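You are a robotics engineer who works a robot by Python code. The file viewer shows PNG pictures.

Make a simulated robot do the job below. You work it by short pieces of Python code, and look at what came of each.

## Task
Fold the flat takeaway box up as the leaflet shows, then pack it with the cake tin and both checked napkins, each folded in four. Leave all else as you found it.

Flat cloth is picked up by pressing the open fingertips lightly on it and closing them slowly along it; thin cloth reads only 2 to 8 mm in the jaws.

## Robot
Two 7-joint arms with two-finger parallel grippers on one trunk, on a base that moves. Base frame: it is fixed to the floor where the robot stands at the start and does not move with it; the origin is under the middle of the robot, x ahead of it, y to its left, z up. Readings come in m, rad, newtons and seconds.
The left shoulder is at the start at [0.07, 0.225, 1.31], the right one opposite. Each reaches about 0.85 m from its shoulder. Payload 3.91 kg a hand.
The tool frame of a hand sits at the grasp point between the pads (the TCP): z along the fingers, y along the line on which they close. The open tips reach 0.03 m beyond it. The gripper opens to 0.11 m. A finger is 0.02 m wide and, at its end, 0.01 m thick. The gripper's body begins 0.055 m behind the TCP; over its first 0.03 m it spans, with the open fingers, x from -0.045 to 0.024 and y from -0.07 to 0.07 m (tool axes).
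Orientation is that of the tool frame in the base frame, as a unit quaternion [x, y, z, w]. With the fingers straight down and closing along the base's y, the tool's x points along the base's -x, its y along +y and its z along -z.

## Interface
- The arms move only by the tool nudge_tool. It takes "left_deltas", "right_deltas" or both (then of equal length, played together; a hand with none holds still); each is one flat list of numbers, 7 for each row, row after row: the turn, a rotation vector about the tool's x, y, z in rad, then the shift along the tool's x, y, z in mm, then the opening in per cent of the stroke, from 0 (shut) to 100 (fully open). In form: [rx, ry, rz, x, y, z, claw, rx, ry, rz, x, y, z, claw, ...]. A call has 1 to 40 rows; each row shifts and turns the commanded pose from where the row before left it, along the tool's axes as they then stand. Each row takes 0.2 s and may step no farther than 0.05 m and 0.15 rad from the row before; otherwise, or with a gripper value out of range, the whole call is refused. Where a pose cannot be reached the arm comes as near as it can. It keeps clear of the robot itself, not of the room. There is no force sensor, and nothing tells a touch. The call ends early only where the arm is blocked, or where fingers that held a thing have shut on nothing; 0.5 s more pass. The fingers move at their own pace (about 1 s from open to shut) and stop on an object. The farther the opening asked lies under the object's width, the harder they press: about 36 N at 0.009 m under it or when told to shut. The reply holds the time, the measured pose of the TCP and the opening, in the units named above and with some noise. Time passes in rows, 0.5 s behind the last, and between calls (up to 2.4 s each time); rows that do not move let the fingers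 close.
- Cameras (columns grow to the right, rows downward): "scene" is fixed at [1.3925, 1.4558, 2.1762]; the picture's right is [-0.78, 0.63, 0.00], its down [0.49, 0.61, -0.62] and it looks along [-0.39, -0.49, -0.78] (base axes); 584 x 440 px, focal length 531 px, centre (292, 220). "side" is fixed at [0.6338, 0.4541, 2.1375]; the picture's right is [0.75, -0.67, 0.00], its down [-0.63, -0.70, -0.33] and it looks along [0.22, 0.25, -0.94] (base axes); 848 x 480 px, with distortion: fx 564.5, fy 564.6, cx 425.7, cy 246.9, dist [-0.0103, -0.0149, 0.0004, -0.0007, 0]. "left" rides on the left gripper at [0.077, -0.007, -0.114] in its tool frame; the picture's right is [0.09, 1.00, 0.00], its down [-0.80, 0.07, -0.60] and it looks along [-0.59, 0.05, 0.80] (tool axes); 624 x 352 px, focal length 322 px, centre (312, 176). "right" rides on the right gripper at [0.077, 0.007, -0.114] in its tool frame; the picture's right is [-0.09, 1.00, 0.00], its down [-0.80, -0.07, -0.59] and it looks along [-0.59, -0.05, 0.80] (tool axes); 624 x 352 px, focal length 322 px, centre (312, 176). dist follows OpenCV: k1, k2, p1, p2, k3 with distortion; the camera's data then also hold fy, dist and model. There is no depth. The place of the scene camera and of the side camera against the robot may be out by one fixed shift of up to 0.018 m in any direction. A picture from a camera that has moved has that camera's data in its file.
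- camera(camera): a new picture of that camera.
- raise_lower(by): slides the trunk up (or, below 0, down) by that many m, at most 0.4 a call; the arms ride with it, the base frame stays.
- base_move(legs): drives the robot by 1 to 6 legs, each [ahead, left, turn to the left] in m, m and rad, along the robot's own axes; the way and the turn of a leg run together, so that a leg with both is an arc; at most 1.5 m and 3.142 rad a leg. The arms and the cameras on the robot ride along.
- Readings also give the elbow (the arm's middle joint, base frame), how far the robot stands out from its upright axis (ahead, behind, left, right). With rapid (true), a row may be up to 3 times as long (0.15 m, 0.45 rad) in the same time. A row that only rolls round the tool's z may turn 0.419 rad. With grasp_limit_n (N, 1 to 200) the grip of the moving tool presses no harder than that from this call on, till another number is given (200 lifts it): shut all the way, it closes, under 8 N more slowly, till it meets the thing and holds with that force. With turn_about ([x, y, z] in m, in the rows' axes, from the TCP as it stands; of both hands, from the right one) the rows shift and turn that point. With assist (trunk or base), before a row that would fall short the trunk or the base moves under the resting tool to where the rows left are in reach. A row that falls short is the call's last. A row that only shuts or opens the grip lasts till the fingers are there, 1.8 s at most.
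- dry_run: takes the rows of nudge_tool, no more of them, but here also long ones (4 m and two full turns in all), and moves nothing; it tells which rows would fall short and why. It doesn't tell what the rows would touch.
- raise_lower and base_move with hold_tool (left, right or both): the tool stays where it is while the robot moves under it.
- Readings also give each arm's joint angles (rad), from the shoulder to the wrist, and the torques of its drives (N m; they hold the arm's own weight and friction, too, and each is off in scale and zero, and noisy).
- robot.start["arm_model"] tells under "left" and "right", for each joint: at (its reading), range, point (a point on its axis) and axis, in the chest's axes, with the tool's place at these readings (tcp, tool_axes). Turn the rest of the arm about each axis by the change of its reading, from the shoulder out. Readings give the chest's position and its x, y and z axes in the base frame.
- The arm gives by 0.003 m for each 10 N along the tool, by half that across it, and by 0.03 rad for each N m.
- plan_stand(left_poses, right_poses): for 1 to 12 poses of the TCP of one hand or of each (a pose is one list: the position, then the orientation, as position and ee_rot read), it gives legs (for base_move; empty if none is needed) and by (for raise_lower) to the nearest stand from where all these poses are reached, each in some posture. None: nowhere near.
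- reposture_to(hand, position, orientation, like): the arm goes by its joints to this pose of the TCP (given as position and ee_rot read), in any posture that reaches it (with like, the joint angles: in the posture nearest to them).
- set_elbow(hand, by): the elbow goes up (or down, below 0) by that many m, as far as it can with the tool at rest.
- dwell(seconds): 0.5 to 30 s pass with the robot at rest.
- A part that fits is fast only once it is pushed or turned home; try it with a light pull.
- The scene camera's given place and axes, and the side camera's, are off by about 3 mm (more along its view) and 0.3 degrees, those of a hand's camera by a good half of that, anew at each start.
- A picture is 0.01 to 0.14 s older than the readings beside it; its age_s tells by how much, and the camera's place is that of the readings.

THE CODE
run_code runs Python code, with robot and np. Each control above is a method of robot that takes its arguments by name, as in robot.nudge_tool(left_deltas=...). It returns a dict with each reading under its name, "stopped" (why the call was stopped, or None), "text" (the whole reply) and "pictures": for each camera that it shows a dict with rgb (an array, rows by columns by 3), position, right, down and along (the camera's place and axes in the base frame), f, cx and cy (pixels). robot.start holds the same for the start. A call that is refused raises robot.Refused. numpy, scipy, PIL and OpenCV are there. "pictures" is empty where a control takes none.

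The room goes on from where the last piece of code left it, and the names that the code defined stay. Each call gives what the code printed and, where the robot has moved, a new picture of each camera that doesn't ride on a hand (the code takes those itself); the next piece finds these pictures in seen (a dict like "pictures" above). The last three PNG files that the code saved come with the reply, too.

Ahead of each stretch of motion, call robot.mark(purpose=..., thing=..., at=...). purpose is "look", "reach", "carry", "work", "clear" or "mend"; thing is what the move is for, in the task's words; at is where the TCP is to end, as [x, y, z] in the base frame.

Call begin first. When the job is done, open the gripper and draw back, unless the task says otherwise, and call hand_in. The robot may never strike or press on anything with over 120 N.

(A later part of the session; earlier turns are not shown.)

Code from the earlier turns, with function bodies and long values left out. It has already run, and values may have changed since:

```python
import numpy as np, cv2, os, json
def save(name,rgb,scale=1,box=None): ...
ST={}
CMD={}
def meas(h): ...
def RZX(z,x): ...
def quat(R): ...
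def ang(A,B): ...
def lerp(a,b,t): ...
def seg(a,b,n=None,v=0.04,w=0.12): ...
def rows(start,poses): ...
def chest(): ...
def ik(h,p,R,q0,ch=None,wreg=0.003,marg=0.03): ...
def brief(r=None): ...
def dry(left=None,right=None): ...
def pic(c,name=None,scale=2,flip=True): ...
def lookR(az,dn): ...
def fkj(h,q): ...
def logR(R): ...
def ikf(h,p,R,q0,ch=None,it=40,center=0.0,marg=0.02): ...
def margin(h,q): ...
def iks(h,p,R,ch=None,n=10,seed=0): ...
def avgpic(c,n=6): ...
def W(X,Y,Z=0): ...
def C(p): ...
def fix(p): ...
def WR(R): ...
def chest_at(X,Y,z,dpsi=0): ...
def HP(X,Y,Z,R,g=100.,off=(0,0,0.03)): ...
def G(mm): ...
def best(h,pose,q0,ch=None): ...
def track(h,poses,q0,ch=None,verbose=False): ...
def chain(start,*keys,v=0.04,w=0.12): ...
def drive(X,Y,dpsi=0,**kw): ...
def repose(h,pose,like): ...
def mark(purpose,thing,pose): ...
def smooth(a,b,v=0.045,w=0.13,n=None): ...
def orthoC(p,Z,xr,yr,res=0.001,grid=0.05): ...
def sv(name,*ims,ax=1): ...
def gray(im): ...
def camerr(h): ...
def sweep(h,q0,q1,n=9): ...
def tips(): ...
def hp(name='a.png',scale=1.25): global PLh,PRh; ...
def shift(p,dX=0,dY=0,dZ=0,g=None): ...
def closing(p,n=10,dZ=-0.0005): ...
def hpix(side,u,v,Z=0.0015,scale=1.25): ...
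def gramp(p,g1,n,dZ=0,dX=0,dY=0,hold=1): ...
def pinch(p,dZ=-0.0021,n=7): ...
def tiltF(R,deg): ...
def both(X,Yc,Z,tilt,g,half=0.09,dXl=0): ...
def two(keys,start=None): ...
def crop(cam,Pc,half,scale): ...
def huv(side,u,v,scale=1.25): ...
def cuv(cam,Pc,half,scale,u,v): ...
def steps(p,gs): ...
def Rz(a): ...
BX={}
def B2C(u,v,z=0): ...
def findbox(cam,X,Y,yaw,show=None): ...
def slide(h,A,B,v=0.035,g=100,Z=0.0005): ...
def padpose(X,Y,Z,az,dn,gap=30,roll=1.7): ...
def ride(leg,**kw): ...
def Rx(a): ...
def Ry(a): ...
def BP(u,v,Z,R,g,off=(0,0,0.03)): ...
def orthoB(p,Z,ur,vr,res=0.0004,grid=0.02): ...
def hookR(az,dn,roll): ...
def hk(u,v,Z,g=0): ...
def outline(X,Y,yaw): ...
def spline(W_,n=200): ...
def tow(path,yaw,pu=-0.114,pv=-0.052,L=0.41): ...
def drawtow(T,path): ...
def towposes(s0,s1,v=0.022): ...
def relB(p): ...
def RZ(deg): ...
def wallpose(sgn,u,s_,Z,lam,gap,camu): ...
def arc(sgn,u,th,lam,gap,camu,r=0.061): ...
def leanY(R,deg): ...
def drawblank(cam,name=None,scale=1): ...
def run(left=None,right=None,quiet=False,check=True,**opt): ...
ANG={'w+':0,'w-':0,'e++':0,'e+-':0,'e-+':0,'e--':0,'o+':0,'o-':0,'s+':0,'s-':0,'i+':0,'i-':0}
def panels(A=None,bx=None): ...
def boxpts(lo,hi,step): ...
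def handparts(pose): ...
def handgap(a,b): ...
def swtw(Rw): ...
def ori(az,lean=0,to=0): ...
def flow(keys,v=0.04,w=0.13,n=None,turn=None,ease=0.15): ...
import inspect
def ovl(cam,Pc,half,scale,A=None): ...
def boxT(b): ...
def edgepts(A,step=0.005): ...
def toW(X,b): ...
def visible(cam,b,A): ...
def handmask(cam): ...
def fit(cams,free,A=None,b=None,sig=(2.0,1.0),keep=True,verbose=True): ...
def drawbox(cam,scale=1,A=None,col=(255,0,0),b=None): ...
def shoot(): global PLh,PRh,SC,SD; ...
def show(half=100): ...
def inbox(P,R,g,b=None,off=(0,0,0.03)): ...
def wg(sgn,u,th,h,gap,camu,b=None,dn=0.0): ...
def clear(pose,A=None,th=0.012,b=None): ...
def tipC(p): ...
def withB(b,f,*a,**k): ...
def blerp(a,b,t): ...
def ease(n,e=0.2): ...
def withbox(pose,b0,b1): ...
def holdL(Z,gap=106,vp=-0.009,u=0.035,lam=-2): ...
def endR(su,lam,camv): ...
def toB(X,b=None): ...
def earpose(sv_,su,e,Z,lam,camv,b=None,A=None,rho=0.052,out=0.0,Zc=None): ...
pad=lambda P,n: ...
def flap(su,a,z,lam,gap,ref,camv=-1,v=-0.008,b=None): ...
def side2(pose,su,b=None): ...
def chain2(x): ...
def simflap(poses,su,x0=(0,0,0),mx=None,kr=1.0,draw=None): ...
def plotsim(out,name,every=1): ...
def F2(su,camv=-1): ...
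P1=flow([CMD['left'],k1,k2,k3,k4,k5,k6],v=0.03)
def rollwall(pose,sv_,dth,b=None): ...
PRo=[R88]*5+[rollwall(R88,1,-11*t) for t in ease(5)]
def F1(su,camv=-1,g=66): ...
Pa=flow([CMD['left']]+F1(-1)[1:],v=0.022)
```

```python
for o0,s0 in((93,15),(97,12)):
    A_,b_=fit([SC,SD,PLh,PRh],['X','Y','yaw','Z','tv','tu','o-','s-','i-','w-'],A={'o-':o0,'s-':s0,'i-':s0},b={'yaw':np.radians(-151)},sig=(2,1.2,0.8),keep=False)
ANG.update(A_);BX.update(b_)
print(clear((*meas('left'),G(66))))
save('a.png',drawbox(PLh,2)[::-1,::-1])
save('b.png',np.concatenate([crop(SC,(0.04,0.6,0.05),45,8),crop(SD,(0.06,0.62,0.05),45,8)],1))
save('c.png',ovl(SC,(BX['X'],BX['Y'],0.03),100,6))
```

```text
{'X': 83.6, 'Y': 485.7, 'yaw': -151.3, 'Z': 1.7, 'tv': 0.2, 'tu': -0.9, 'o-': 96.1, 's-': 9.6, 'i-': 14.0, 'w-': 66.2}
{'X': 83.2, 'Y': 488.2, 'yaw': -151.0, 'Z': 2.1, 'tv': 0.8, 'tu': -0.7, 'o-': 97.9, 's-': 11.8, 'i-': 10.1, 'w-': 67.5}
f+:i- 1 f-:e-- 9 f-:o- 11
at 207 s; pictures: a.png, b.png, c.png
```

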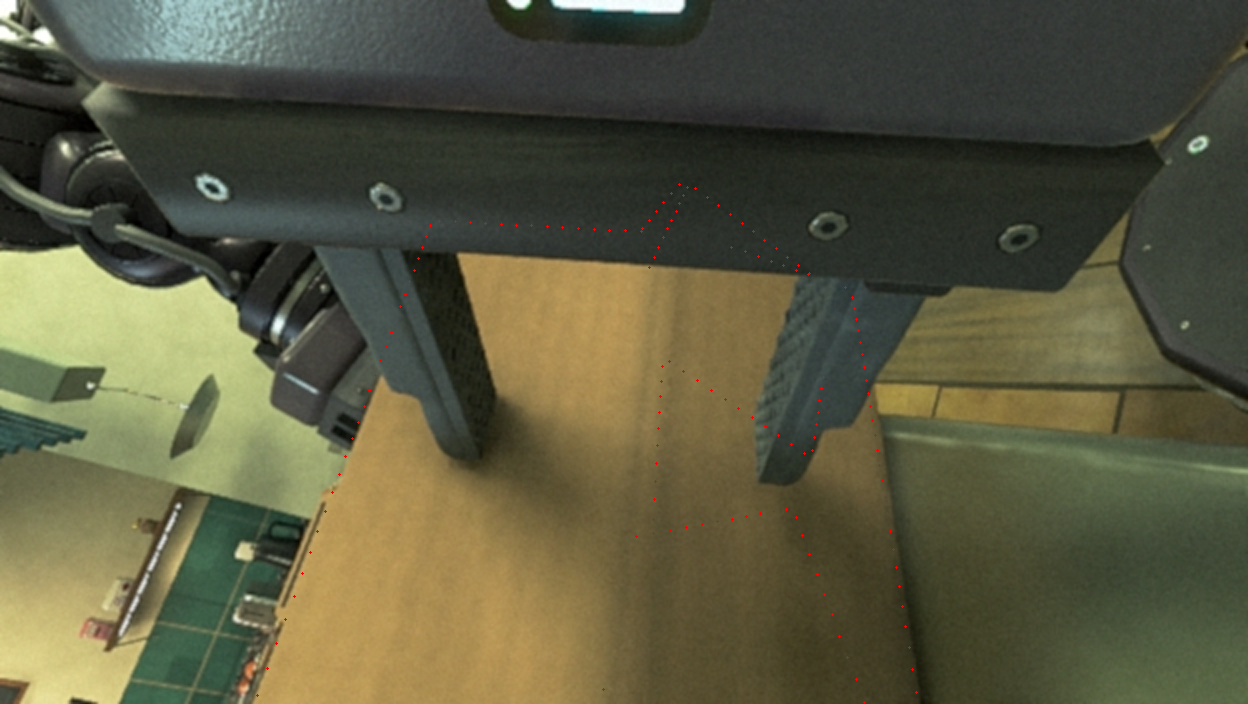

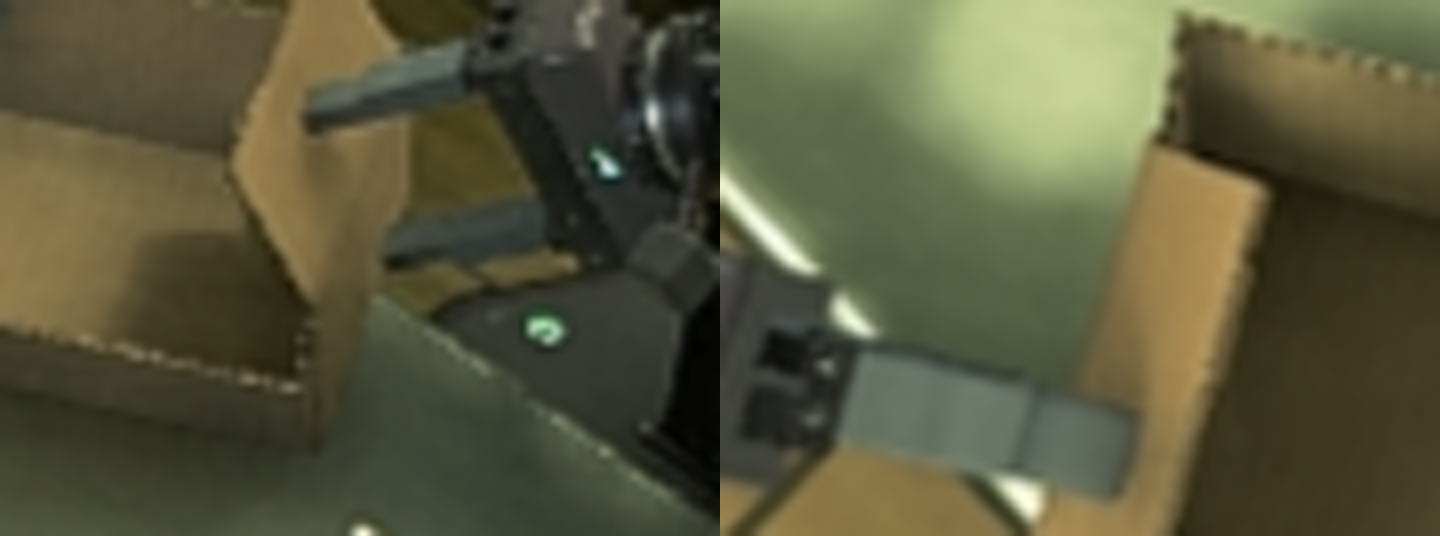

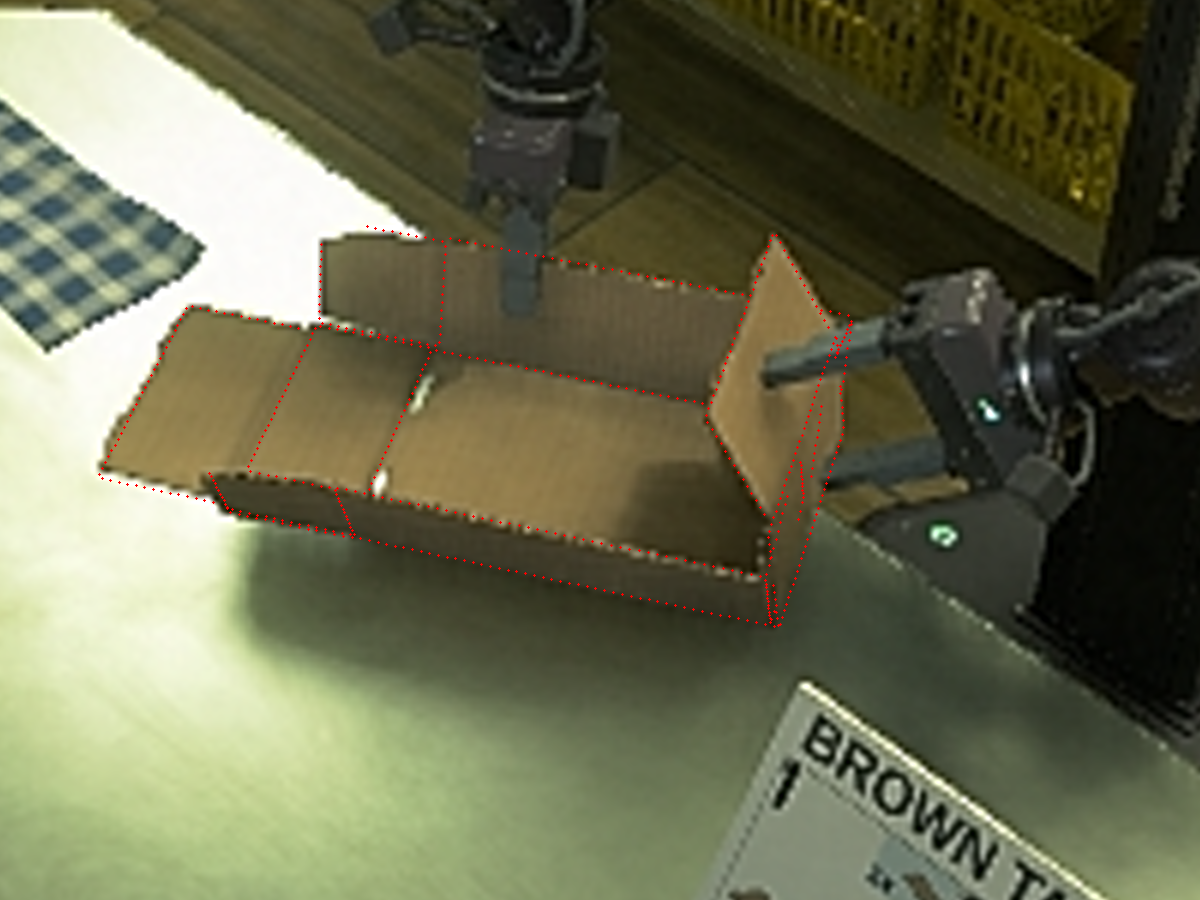

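```python
BX.update(X=0.0815,Y=0.488,yaw=np.radians(-150.3),Z=0,tv=0,tu=0)
kb=flap(-1,-0.010,0.114,60,66,'in')
print(tipC(CMD['left']),tipC(kb))
PLb=seg(CMD['left'],kb,3)
R77=CMD['right']
PRc=[R77]*2+[rollwall(R77,1,13*t) for t in ease(5)]
mark('work','stand the long wall square against the end wall',PRc[-1])
r=run(PLb,PRc);ANG['w+']=90
shoot();fit([SC,SD,PLh,PRh],['X','Y','yaw','o-','s-','i-','w-'],A={'o-':88,'s-':9,'i-':9},sig=(2,1.2,0.8));show();tips()
```

```text
[ 34. 587.  86.] [ 24. 604.  85.]
left [0.4547 0.6265 0.9807] err [0.3 1.2 0.3] ang 0.005 gap 0.0663 q [1.267, 1.227, -1.957, 1.995, -0.028, 0.124, -0.497] tq [7.85, 0.92, 5.99, 2.5, 1.84, 0.39, 0.04]
right [0.5118 0.3927 0.9504] err [-0.7 -0.5  0.7] ang 0.010 gap 0.002 q [1.527, 0.452, -1.838, 1.511, -1.276, -0.028, 0.546] tq [19.95, -2.15, 9.08, 0.28, -0.04, 0.04, -0.17]
t 208.6 base [0.0017, 0.4525, 0.095] chest z 1.3163 out [0.56, 0.26, 0.58, 0.41]
{'X': 81.9, 'Y': 488.3, 'yaw': -150.9, 'o-': 93.7, 's-': 3.0, 'i-': 11.0, 'w-': 64.8}
left tipC [ 24.6 605.5  85.7] cmd [ 24.3 604.5  85.4] rot err [-0.002  0.001 -0.004] gap 0.0663
right tipC [ 46.8 390.1  40.4] cmd [ 47.4 390.4  39.7] rot err [ 0.003 -0.003 -0.009] gap 0.002
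at 209 s; pictures: scene, side, b.png, c.png, a.png
```

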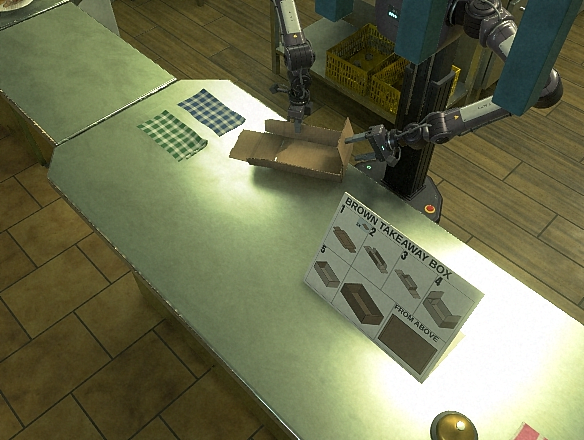

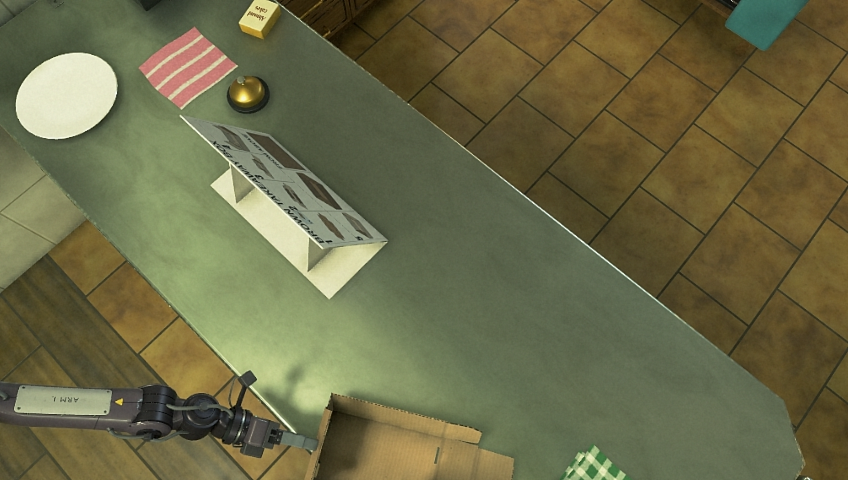

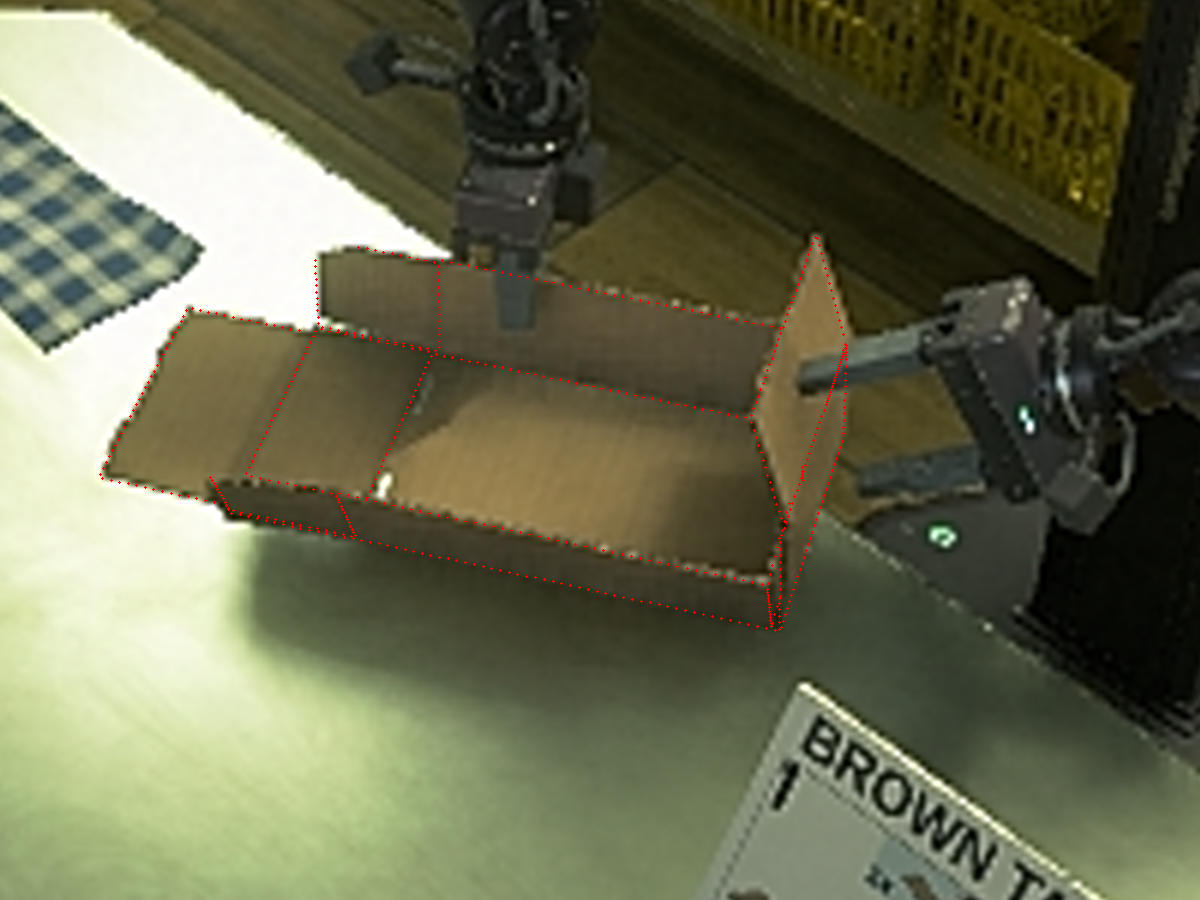

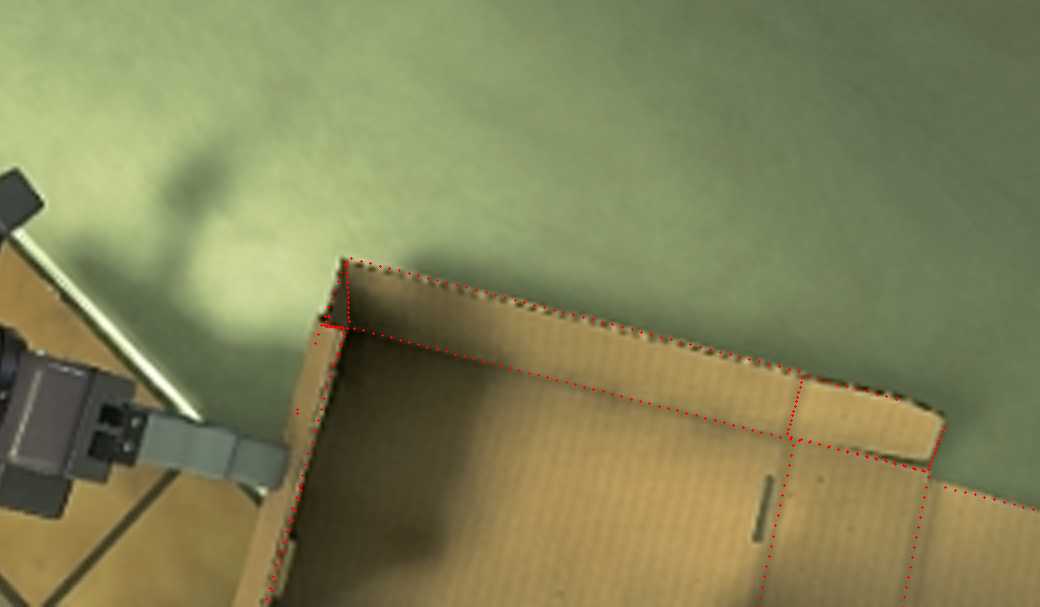

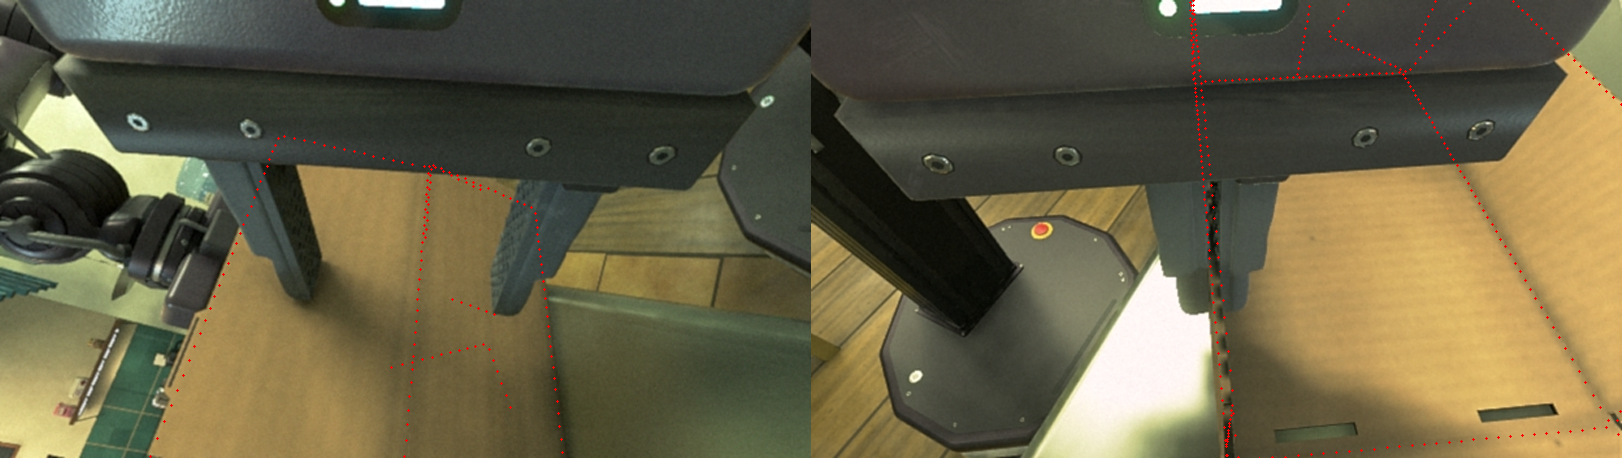

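```python
def F2(su,camv=-1,a=0.002):
    K=[(0.058,58,66),(0.059,45,66),(0.061,30,63),(0.060,16,60),(0.052,5,57),(0.041,0,52),(0.031,0,42),(0.025,0,29),(0.023,0,17)]
    return [flap(su,a,z,l,g,'out',camv) for z,l,g in K]
K2=F2(-1)
Pb=flow([CMD['left']]+K2[:4],v=0.016,w=0.11)
for p in Pb: print(tipC(p),round(p[2]*1.1),handgap(p,CMD['right']))
mark('work','fold the inner wall over the ears',K2[-1])
r=run(Pb)
shoot();fit([SC,SD,PLh,PRh],['X','Y','yaw','o-','s-','i-','w-'],A={'o-':92,'s-':45,'i-':45,'w-':80},sig=(3,1.5,0.8));show();tips()
```

```text
[ 29. 598.  86.] 66 0.123
[ 36. 587.  86.] 66 0.11
[ 38. 584.  85.] 66 0.104
[ 39. 582.  84.] 66 0.099
[ 40. 581.  82.] 66 0.095
[ 40. 579.  80.] 65 0.092
[ 41. 578.  78.] 64 0.09
[ 41. 577.  76.] 63 0.086
[ 42. 577.  73.] 62 0.083
[ 42. 576.  70.] 61 0.079
[ 42. 576.  68.] 60 0.075
left [0.4835 0.5873 0.9882] err [-1.4  2.9 11.1] ang 0.028 gap 0.0612 q [1.627, 0.674, -1.89, 1.801, -0.977, -0.04, 0.044] tq [6.11, -3.79, 3.1, -0.76, 1.74, -0.53, 0.1]
right [0.5117 0.3917 0.9503] err [-0.8 -1.5  0.6] ang 0.018 gap 0.002 q [1.525, 0.454, -1.838, 1.506, -1.272, -0.03, 0.545] tq [18.97, -4.51, 10.14, 1.7, 0.08, 0.9, -0.41]
t 211.1 base [0.0016, 0.4526, 0.095] chest z 1.3158 out [0.56, 0.26, 0.47, 0.41]
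{'X': 81.1, 'Y': 488.2, 'yaw': -151.2, 'o-': 90.3, 's-': 56.1, 'i-': 57.3, 'w-': 69.3}
left tipC [ 41.3 578.5  79.6] cmd [ 42.  576.2  68.3] rot err [-0.024 -0.015 -0.001] gap 0.0612
right tipC [ 46.8 389.2  40.3] cmd [ 47.4 390.4  39.7] rot err [ 0.004 -0.009 -0.015] gap 0.002
at 211 s; pictures: scene, side, b.png, c.png, a.png
```

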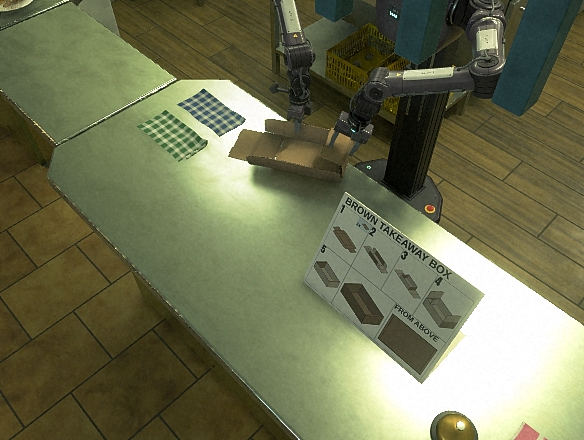

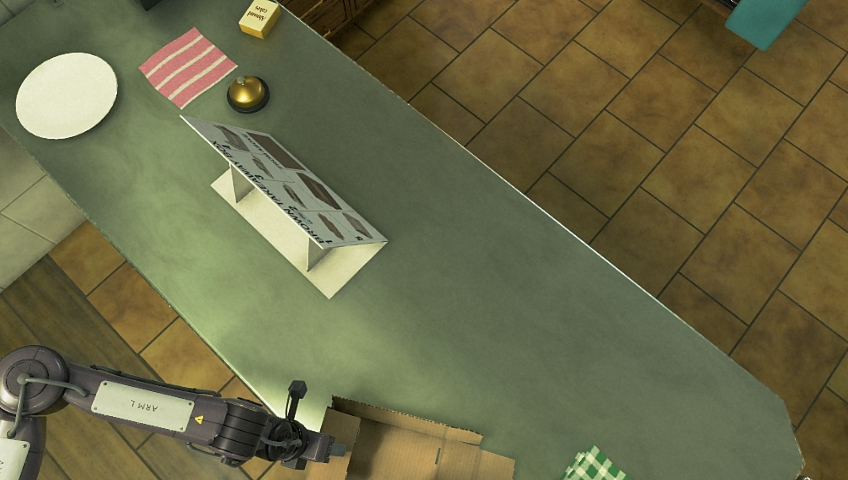

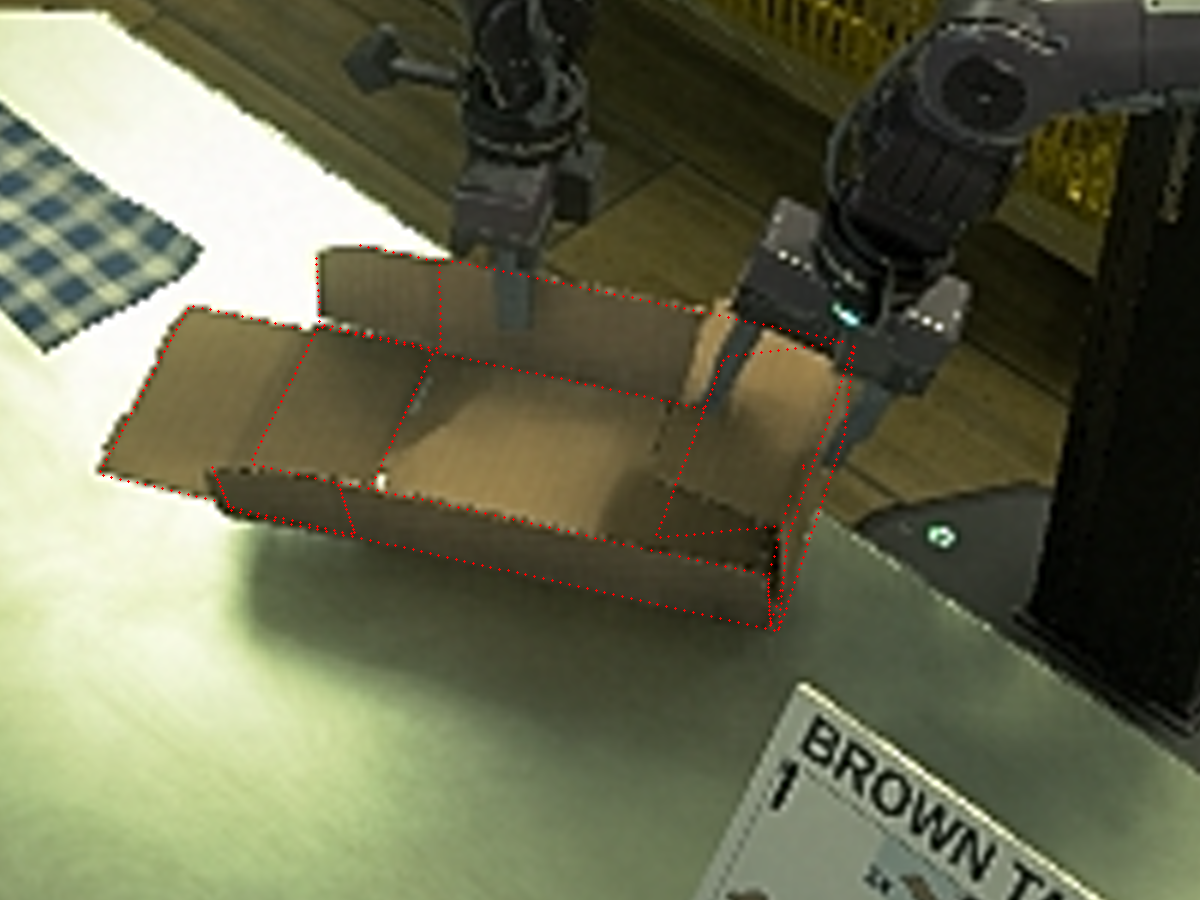

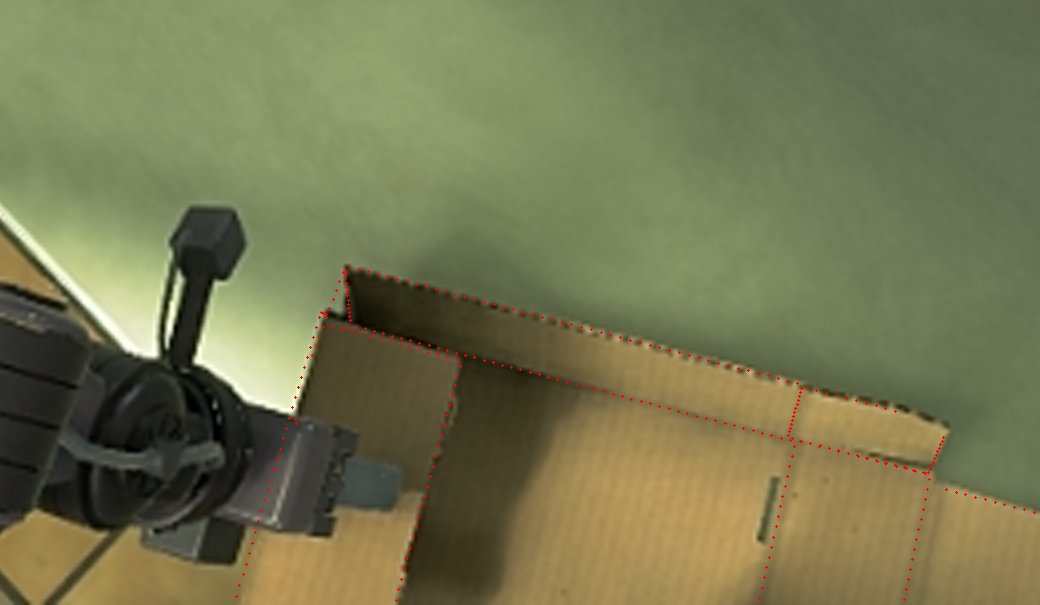

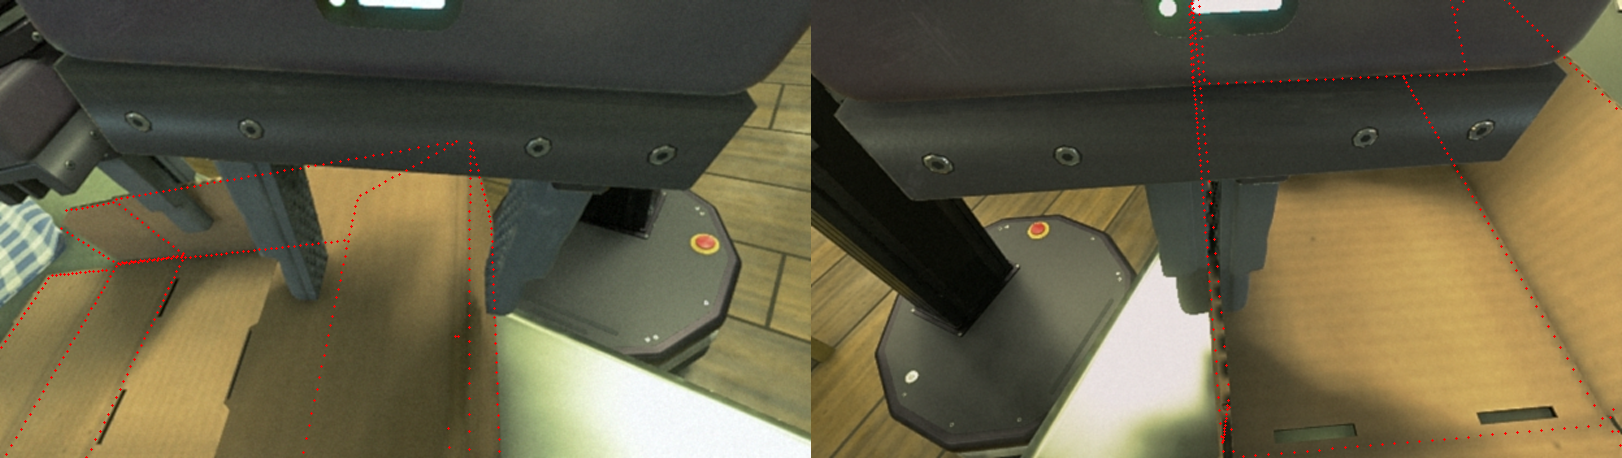

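```python
for s0 in (20,40,60):
    A_,b_=fit([SC,SD,PLh],['o-','s-','i-'],A={'o-':92,'s-':s0,'i-':78-s0},sig=(2,1.2,0.8),keep=False)
ANG.update(A_)
sc=fix(avgpic('scene',12)) if 'n' in inspect.signature(avgpic).parameters else SC
sd=fix(avgpic('side',12)) if 'n' in inspect.signature(avgpic).parameters else SD
cn=boxT(BX)[0]@np.array([-0.075,-0.105,0.06])+boxT(BX)[1]
def gam(im,g=0.6): return (255*(im/255.)**g).astype(np.uint8)
save('b.png',np.concatenate([gam(crop(sc,cn,24,16)),gam(crop(sd,cn,24,16))],1))
save('a.png',cv2.resize(gam(avgpic('left')['rgb'][::-1,::-1],0.7),None,fx=2.2,fy=2.2,interpolation=cv2.INTER_CUBIC))
save('c.png',ovl(sc,cn,50,11))
```

```text
{'o-': 92.1, 's-': 44.2, 'i-': 29.3}
{'o-': 90.7, 's-': 71.5, 'i-': 3.5}
{'o-': 90.8, 's-': 57.9, 'i-': 18.1}
at 211 s; pictures: b.png, a.png, c.png
```

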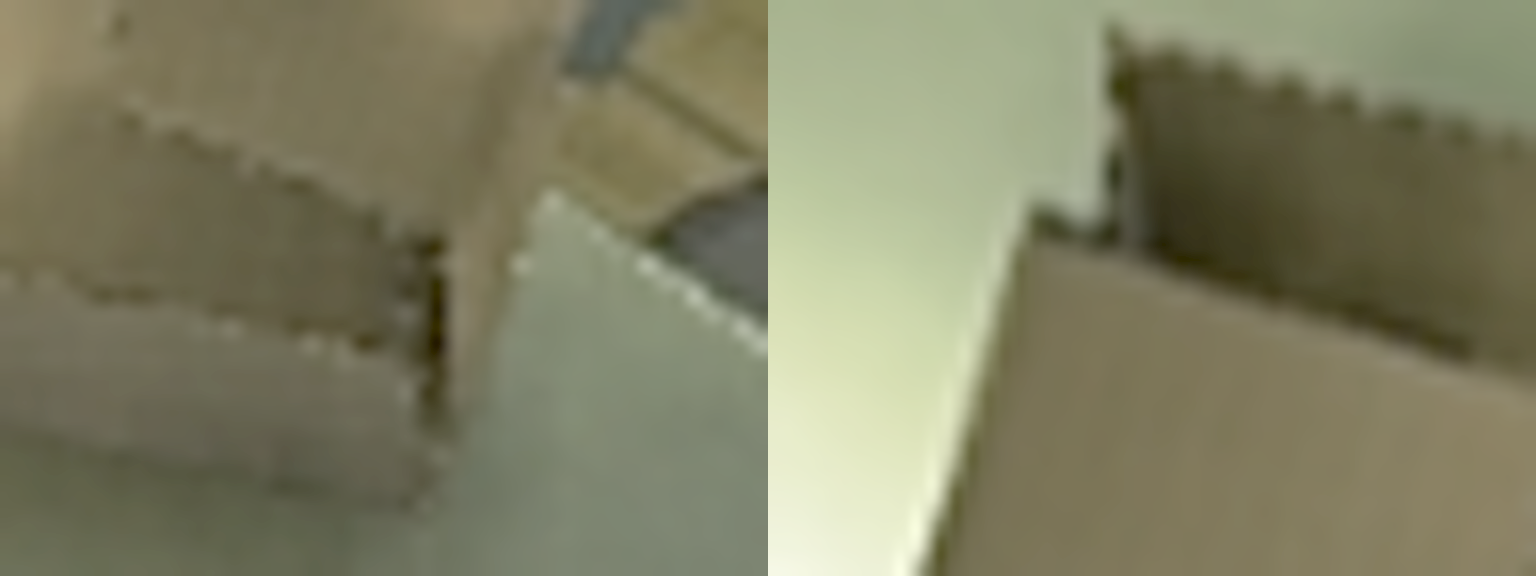

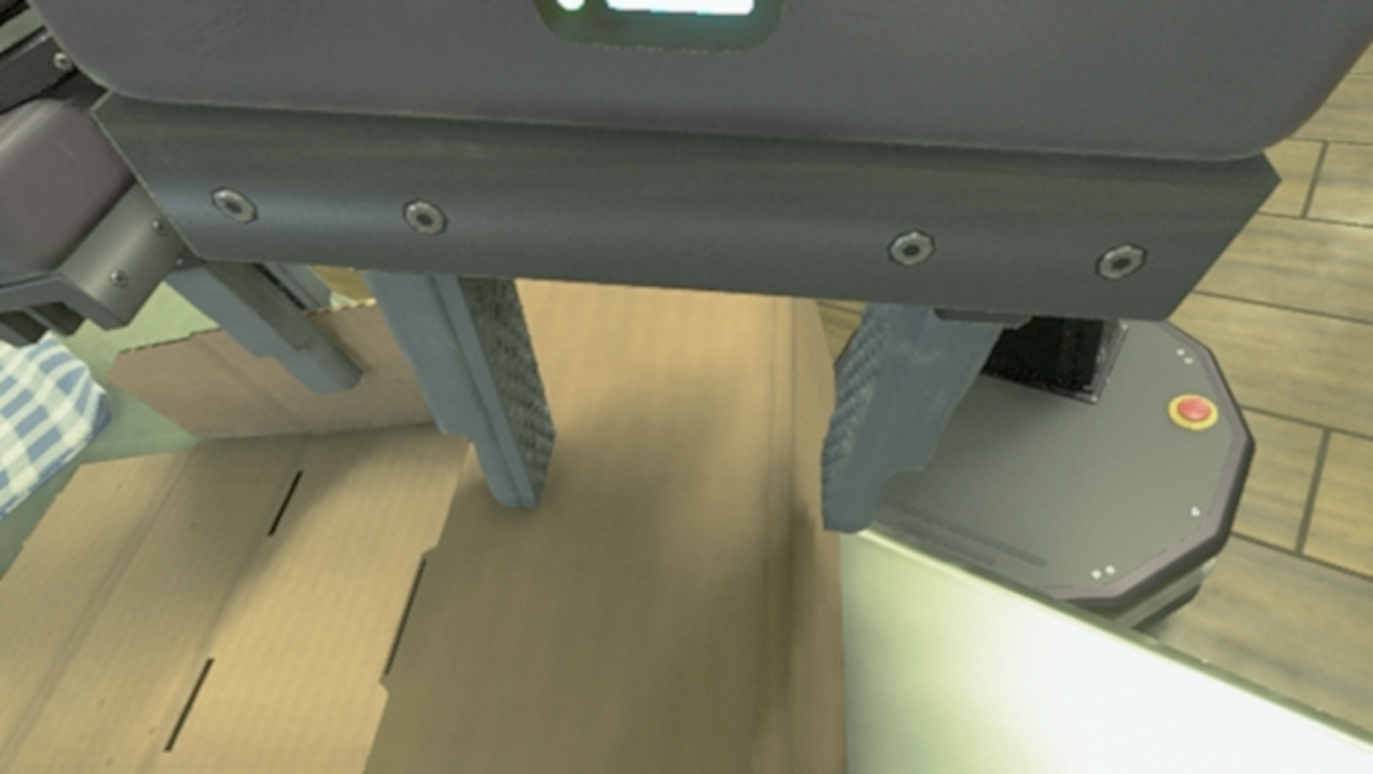

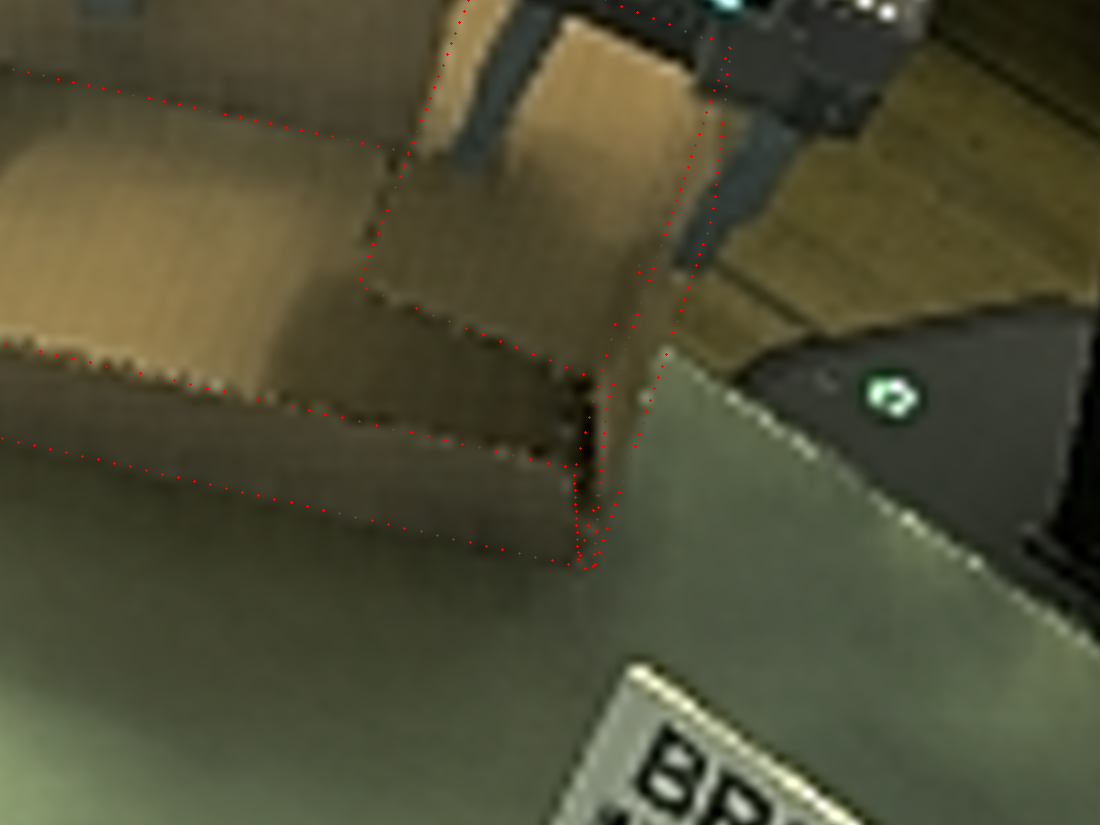

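```python
ANG.update({'o-':91,'s-':44,'i-':30,'e--':110,'e+-':90})
BX.update(yaw=np.radians(-150.7))
c0=CMD['right'];UG=0.05
g1=wg(-1,UG,90,0.038,70,1)
up=shift(c0,dZ=0.052,g=G(45))
PR=[shift(c0,g=G(40))]*2+flow([shift(c0,g=G(40)),up,inbox([0.0,0.06,0.098],RZX(np.array([0,0,-1.]),[0,1,0]),62),shift(g1,dZ=0.05),g1],v=0.035)
PL=[shift(CMD['left'],dZ=0.005),shift(CMD['left'],dZ=0.010)]
for p in PR: print(tipC(p),round(p[2]*1.1),clear(p,{'w+':83}),handgap(p,PL[-1]),handgap(p,K2[-1]))
print(dry(PL,PR))
print(track('right',PR,ST['right_joint angles']))
```

```text
[ 47. 390.  40.] 40 f+:w+ 9 0.075 0.069
[ 47. 390.  40.] 40 f+:w+ 9 0.075 0.069
[ 47. 390.  59.] 41 f+:w+ 9 0.075 0.069
[ 47. 390.  88.] 44  0.075 0.07
[ 55. 395.  94.] 49  0.074 0.07
[ 81. 415.  97.] 56  0.071 0.068
[110. 436.  98.] 62  0.067 0.064
[138. 457.  97.] 66  0.063 0.06
[165. 477.  94.] 69  0.058 0.055
[174. 483.  87.] 70  0.057 0.052
[174. 483.  58.] 70 f-:w- 8 0.057 0.051
[174. 483.  40.] 70 f-:w- 8 0.057 0.051
every row is in reach
('margin 0.02 at 11 [1.48, -0.34, -2.55, 0.35, -1.03, 0.82, 0.46] err 0.0002 elbow>0.40', array([ 1.48461675, -0.33859451, -2.54563   ,  0.35009287, -1.0281222 ,
        0.8216837 ,  0.46001948]))
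at 211 s; pictures: scene, side
```

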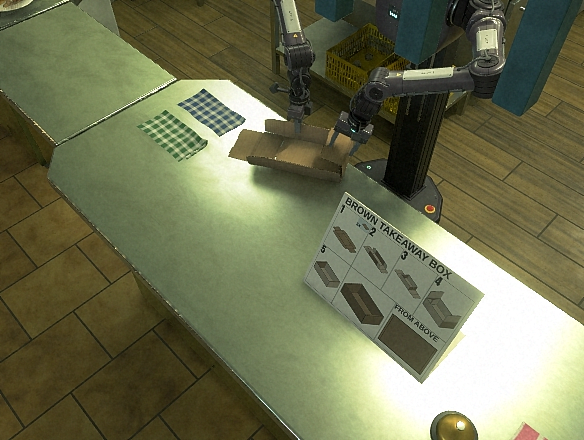

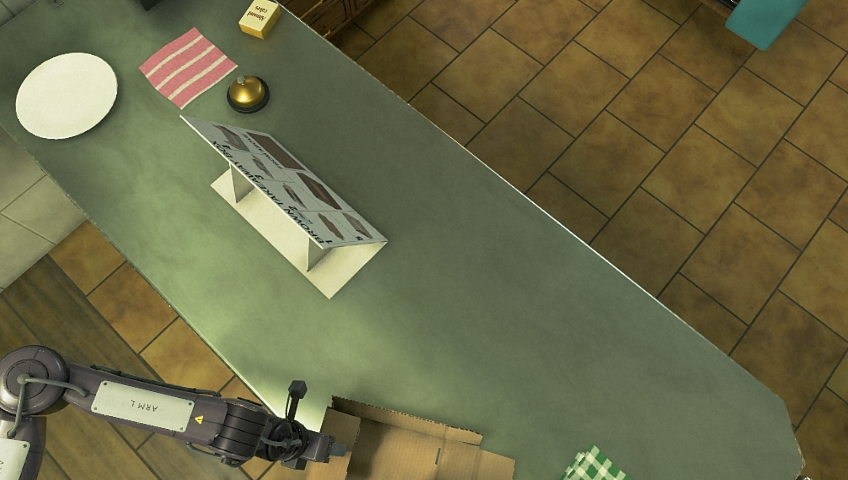

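```python
UG=0.045;g1=wg(-1,UG,90,0.038,68,1)
PR=[shift(c0,g=G(40))]*2+flow([shift(c0,g=G(40)),up,inbox([0.0,0.058,0.096],RZX(np.array([0,0,-1.]),[0,1,0]),62),shift(g1,dZ=0.048),g1],v=0.032)
mark('mend','far long wall of the box (stand it square)',g1)
r=run(PL,PR);tips()
shoot();fit([SC,SD,PLh,PRh],['X','Y','yaw','o-','i-','w-','w+'],A={'w+':83},sig=(2,1.2,0.8));show()
```

```text
left [0.4864 0.5841 0.99  ] err [ 1.5 -0.3  2.9] ang 0.015 gap 0.0595 q [1.63, 0.658, -1.887, 1.796, -0.995, -0.037, 0.054] tq [10.35, -1.24, 5.32, -0.02, -0.51, 0.11, 0.12]
right [0.6285 0.502  0.95  ] err [2.  0.9 0.3] ang 0.005 gap 0.0678 q [1.494, -0.318, -2.396, 0.37, -1.127, 0.693, 0.375] tq [23.17, -1.95, 3.2, -4.63, -0.23, -0.36, -0.17]
t 214.2 base [0.0017, 0.4525, 0.095] chest z 1.3169 out [0.69, 0.26, 0.47, 0.29]
left tipC [ 43.6 575.4  81.3] cmd [ 42.  576.2  78.3] rot err [-0.013 -0.007 -0.003] gap 0.0595
right tipC [173.1 487.8  40. ] cmd [171.1 487.1  39.7] rot err [-0.002  0.001 -0.004] gap 0.0678
{'X': 86.0, 'Y': 484.0, 'yaw': -151.2, 'o-': 87.5, 'i-': 27.7, 'w-': 71.0, 'w+': 85.8}
at 214 s; pictures: scene, side, b.png, c.png, a.png
```

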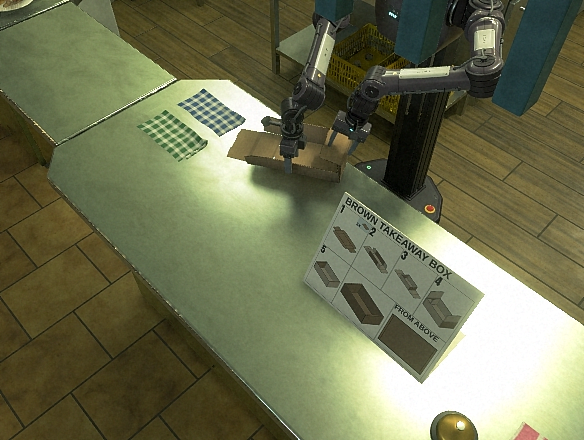

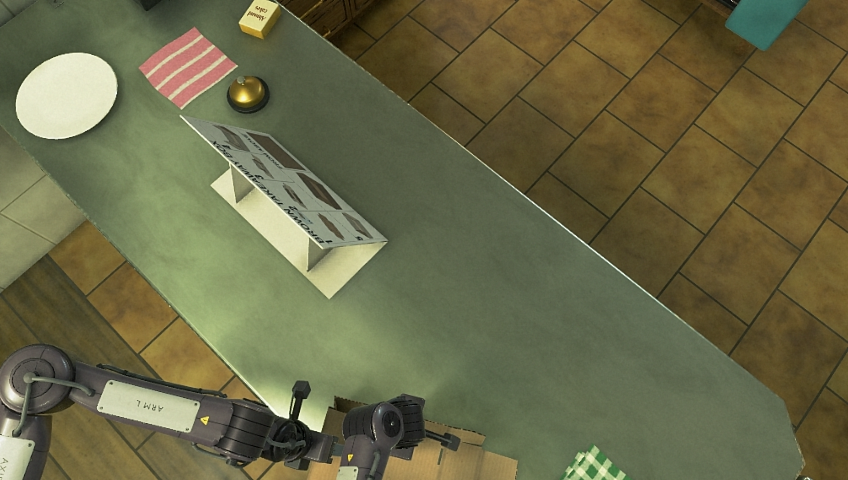

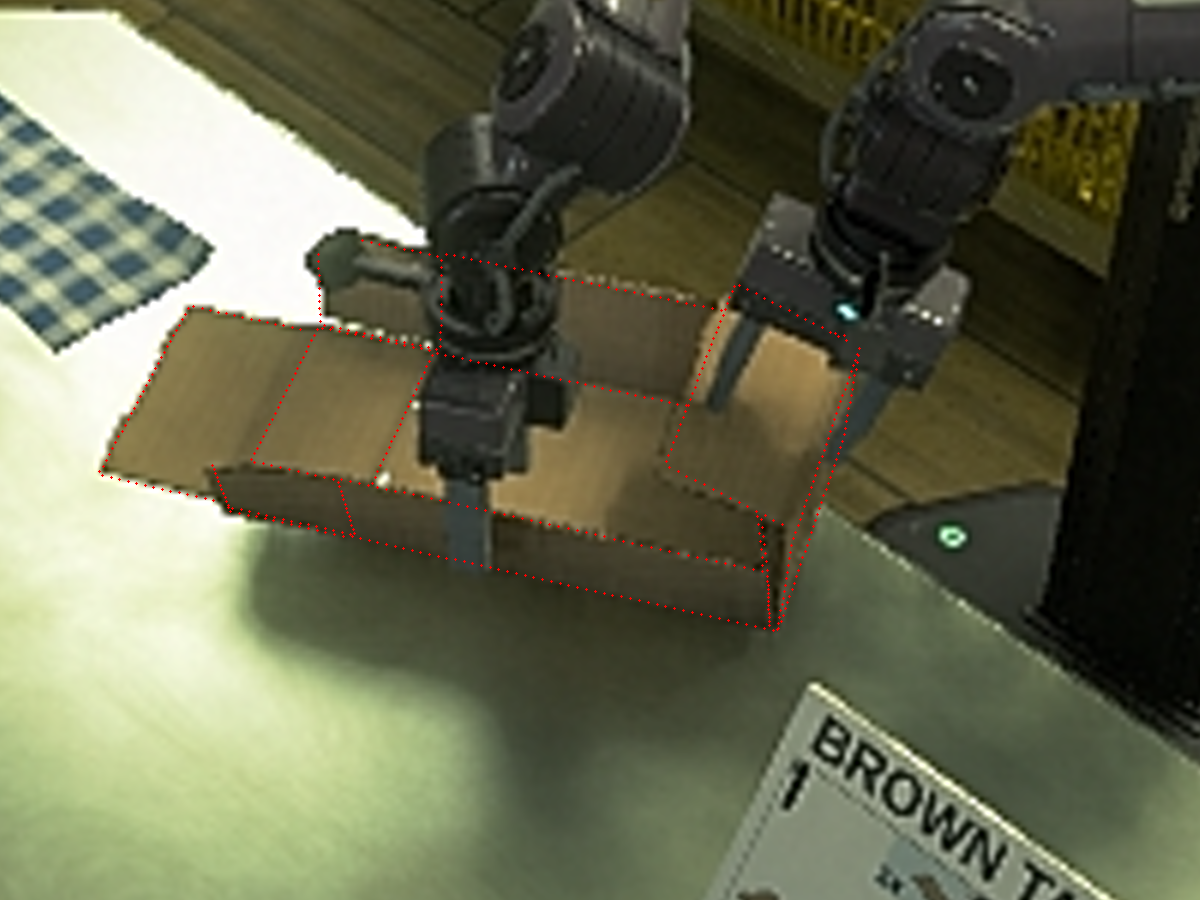

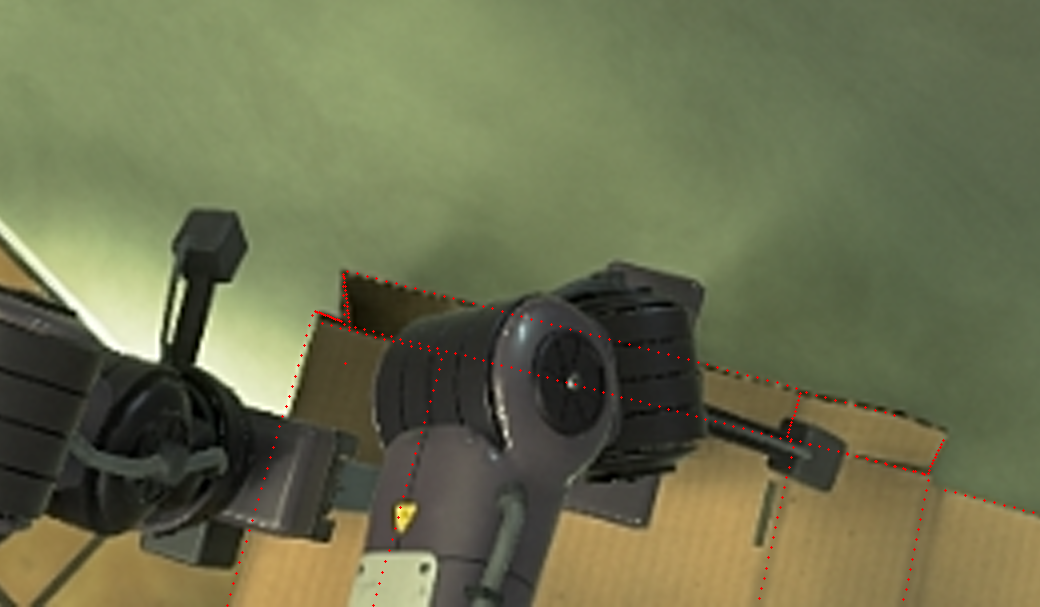

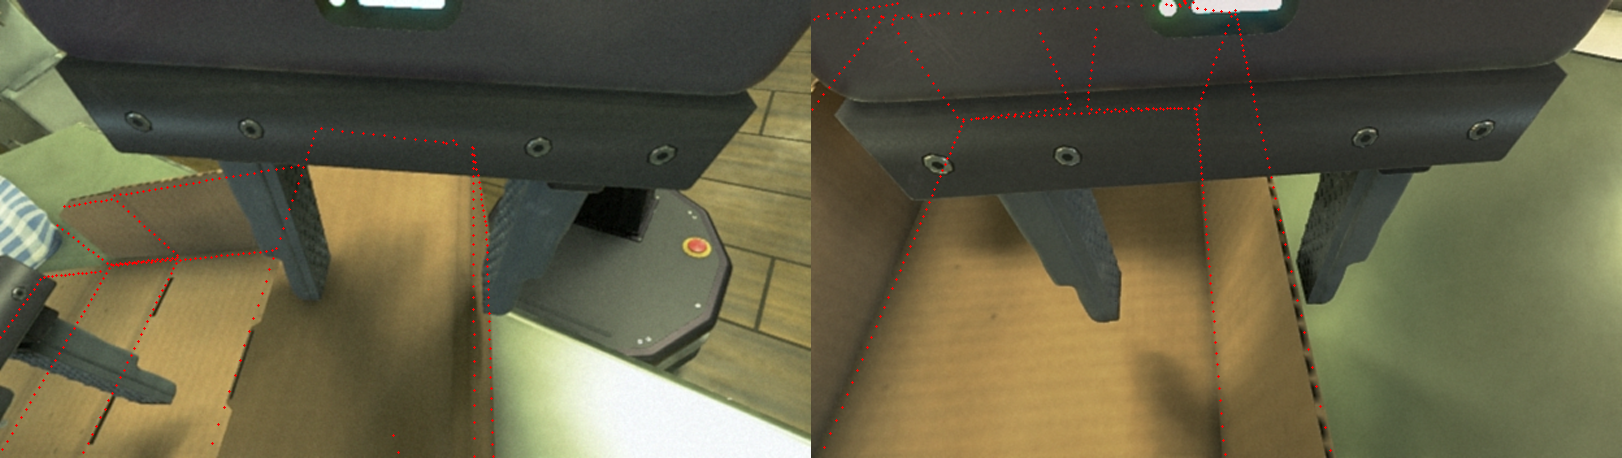

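```python
c0=CMD['right']
mark('work','stand the far long wall square',c0)
r=run(None,[shift(c0,g=G(24)),shift(c0,g=0)]);tips()
shoot();fit([SC,SD,PLh,PRh],['X','Y','yaw','o-','i-','w-','w+'],A={'w-':90,'e--':92},sig=(2,1.2,0.8));show()
```

```text
left [0.4855 0.5856 0.9879] err [0.6 1.2 0.8] ang 0.006 gap 0.059 q [1.63, 0.654, -1.888, 1.792, -1.0, -0.035, 0.058] tq [11.37, -1.62, 6.41, 0.28, 0.36, -0.09, 0.11]
right [0.6286 0.5027 0.9502] err [2.1 1.6 0.5] ang 0.003 gap 0.002 q [1.506, -0.307, -2.396, 0.398, -1.114, 0.693, 0.393] tq [22.35, -0.69, 3.04, -5.28, -0.32, -0.57, -0.24]
t 215.6 base [0.0017, 0.4525, 0.095] chest z 1.3164 out [0.69, 0.26, 0.47, 0.29]
left tipC [ 42.7 577.1  79.1] cmd [ 42.  576.2  78.3] rot err [-0.006 -0.001 -0.002] gap 0.059
right tipC [173.3 488.6  40.2] cmd [171.1 487.1  39.7] rot err [ 0.001  0.002 -0.002] gap 0.002
{'X': 86.6, 'Y': 483.8, 'yaw': -151.1, 'o-': 82.5, 'i-': 29.9, 'w-': 90.3, 'w+': 86.1}
at 216 s; pictures: scene, side, b.png, c.png, a.png
```

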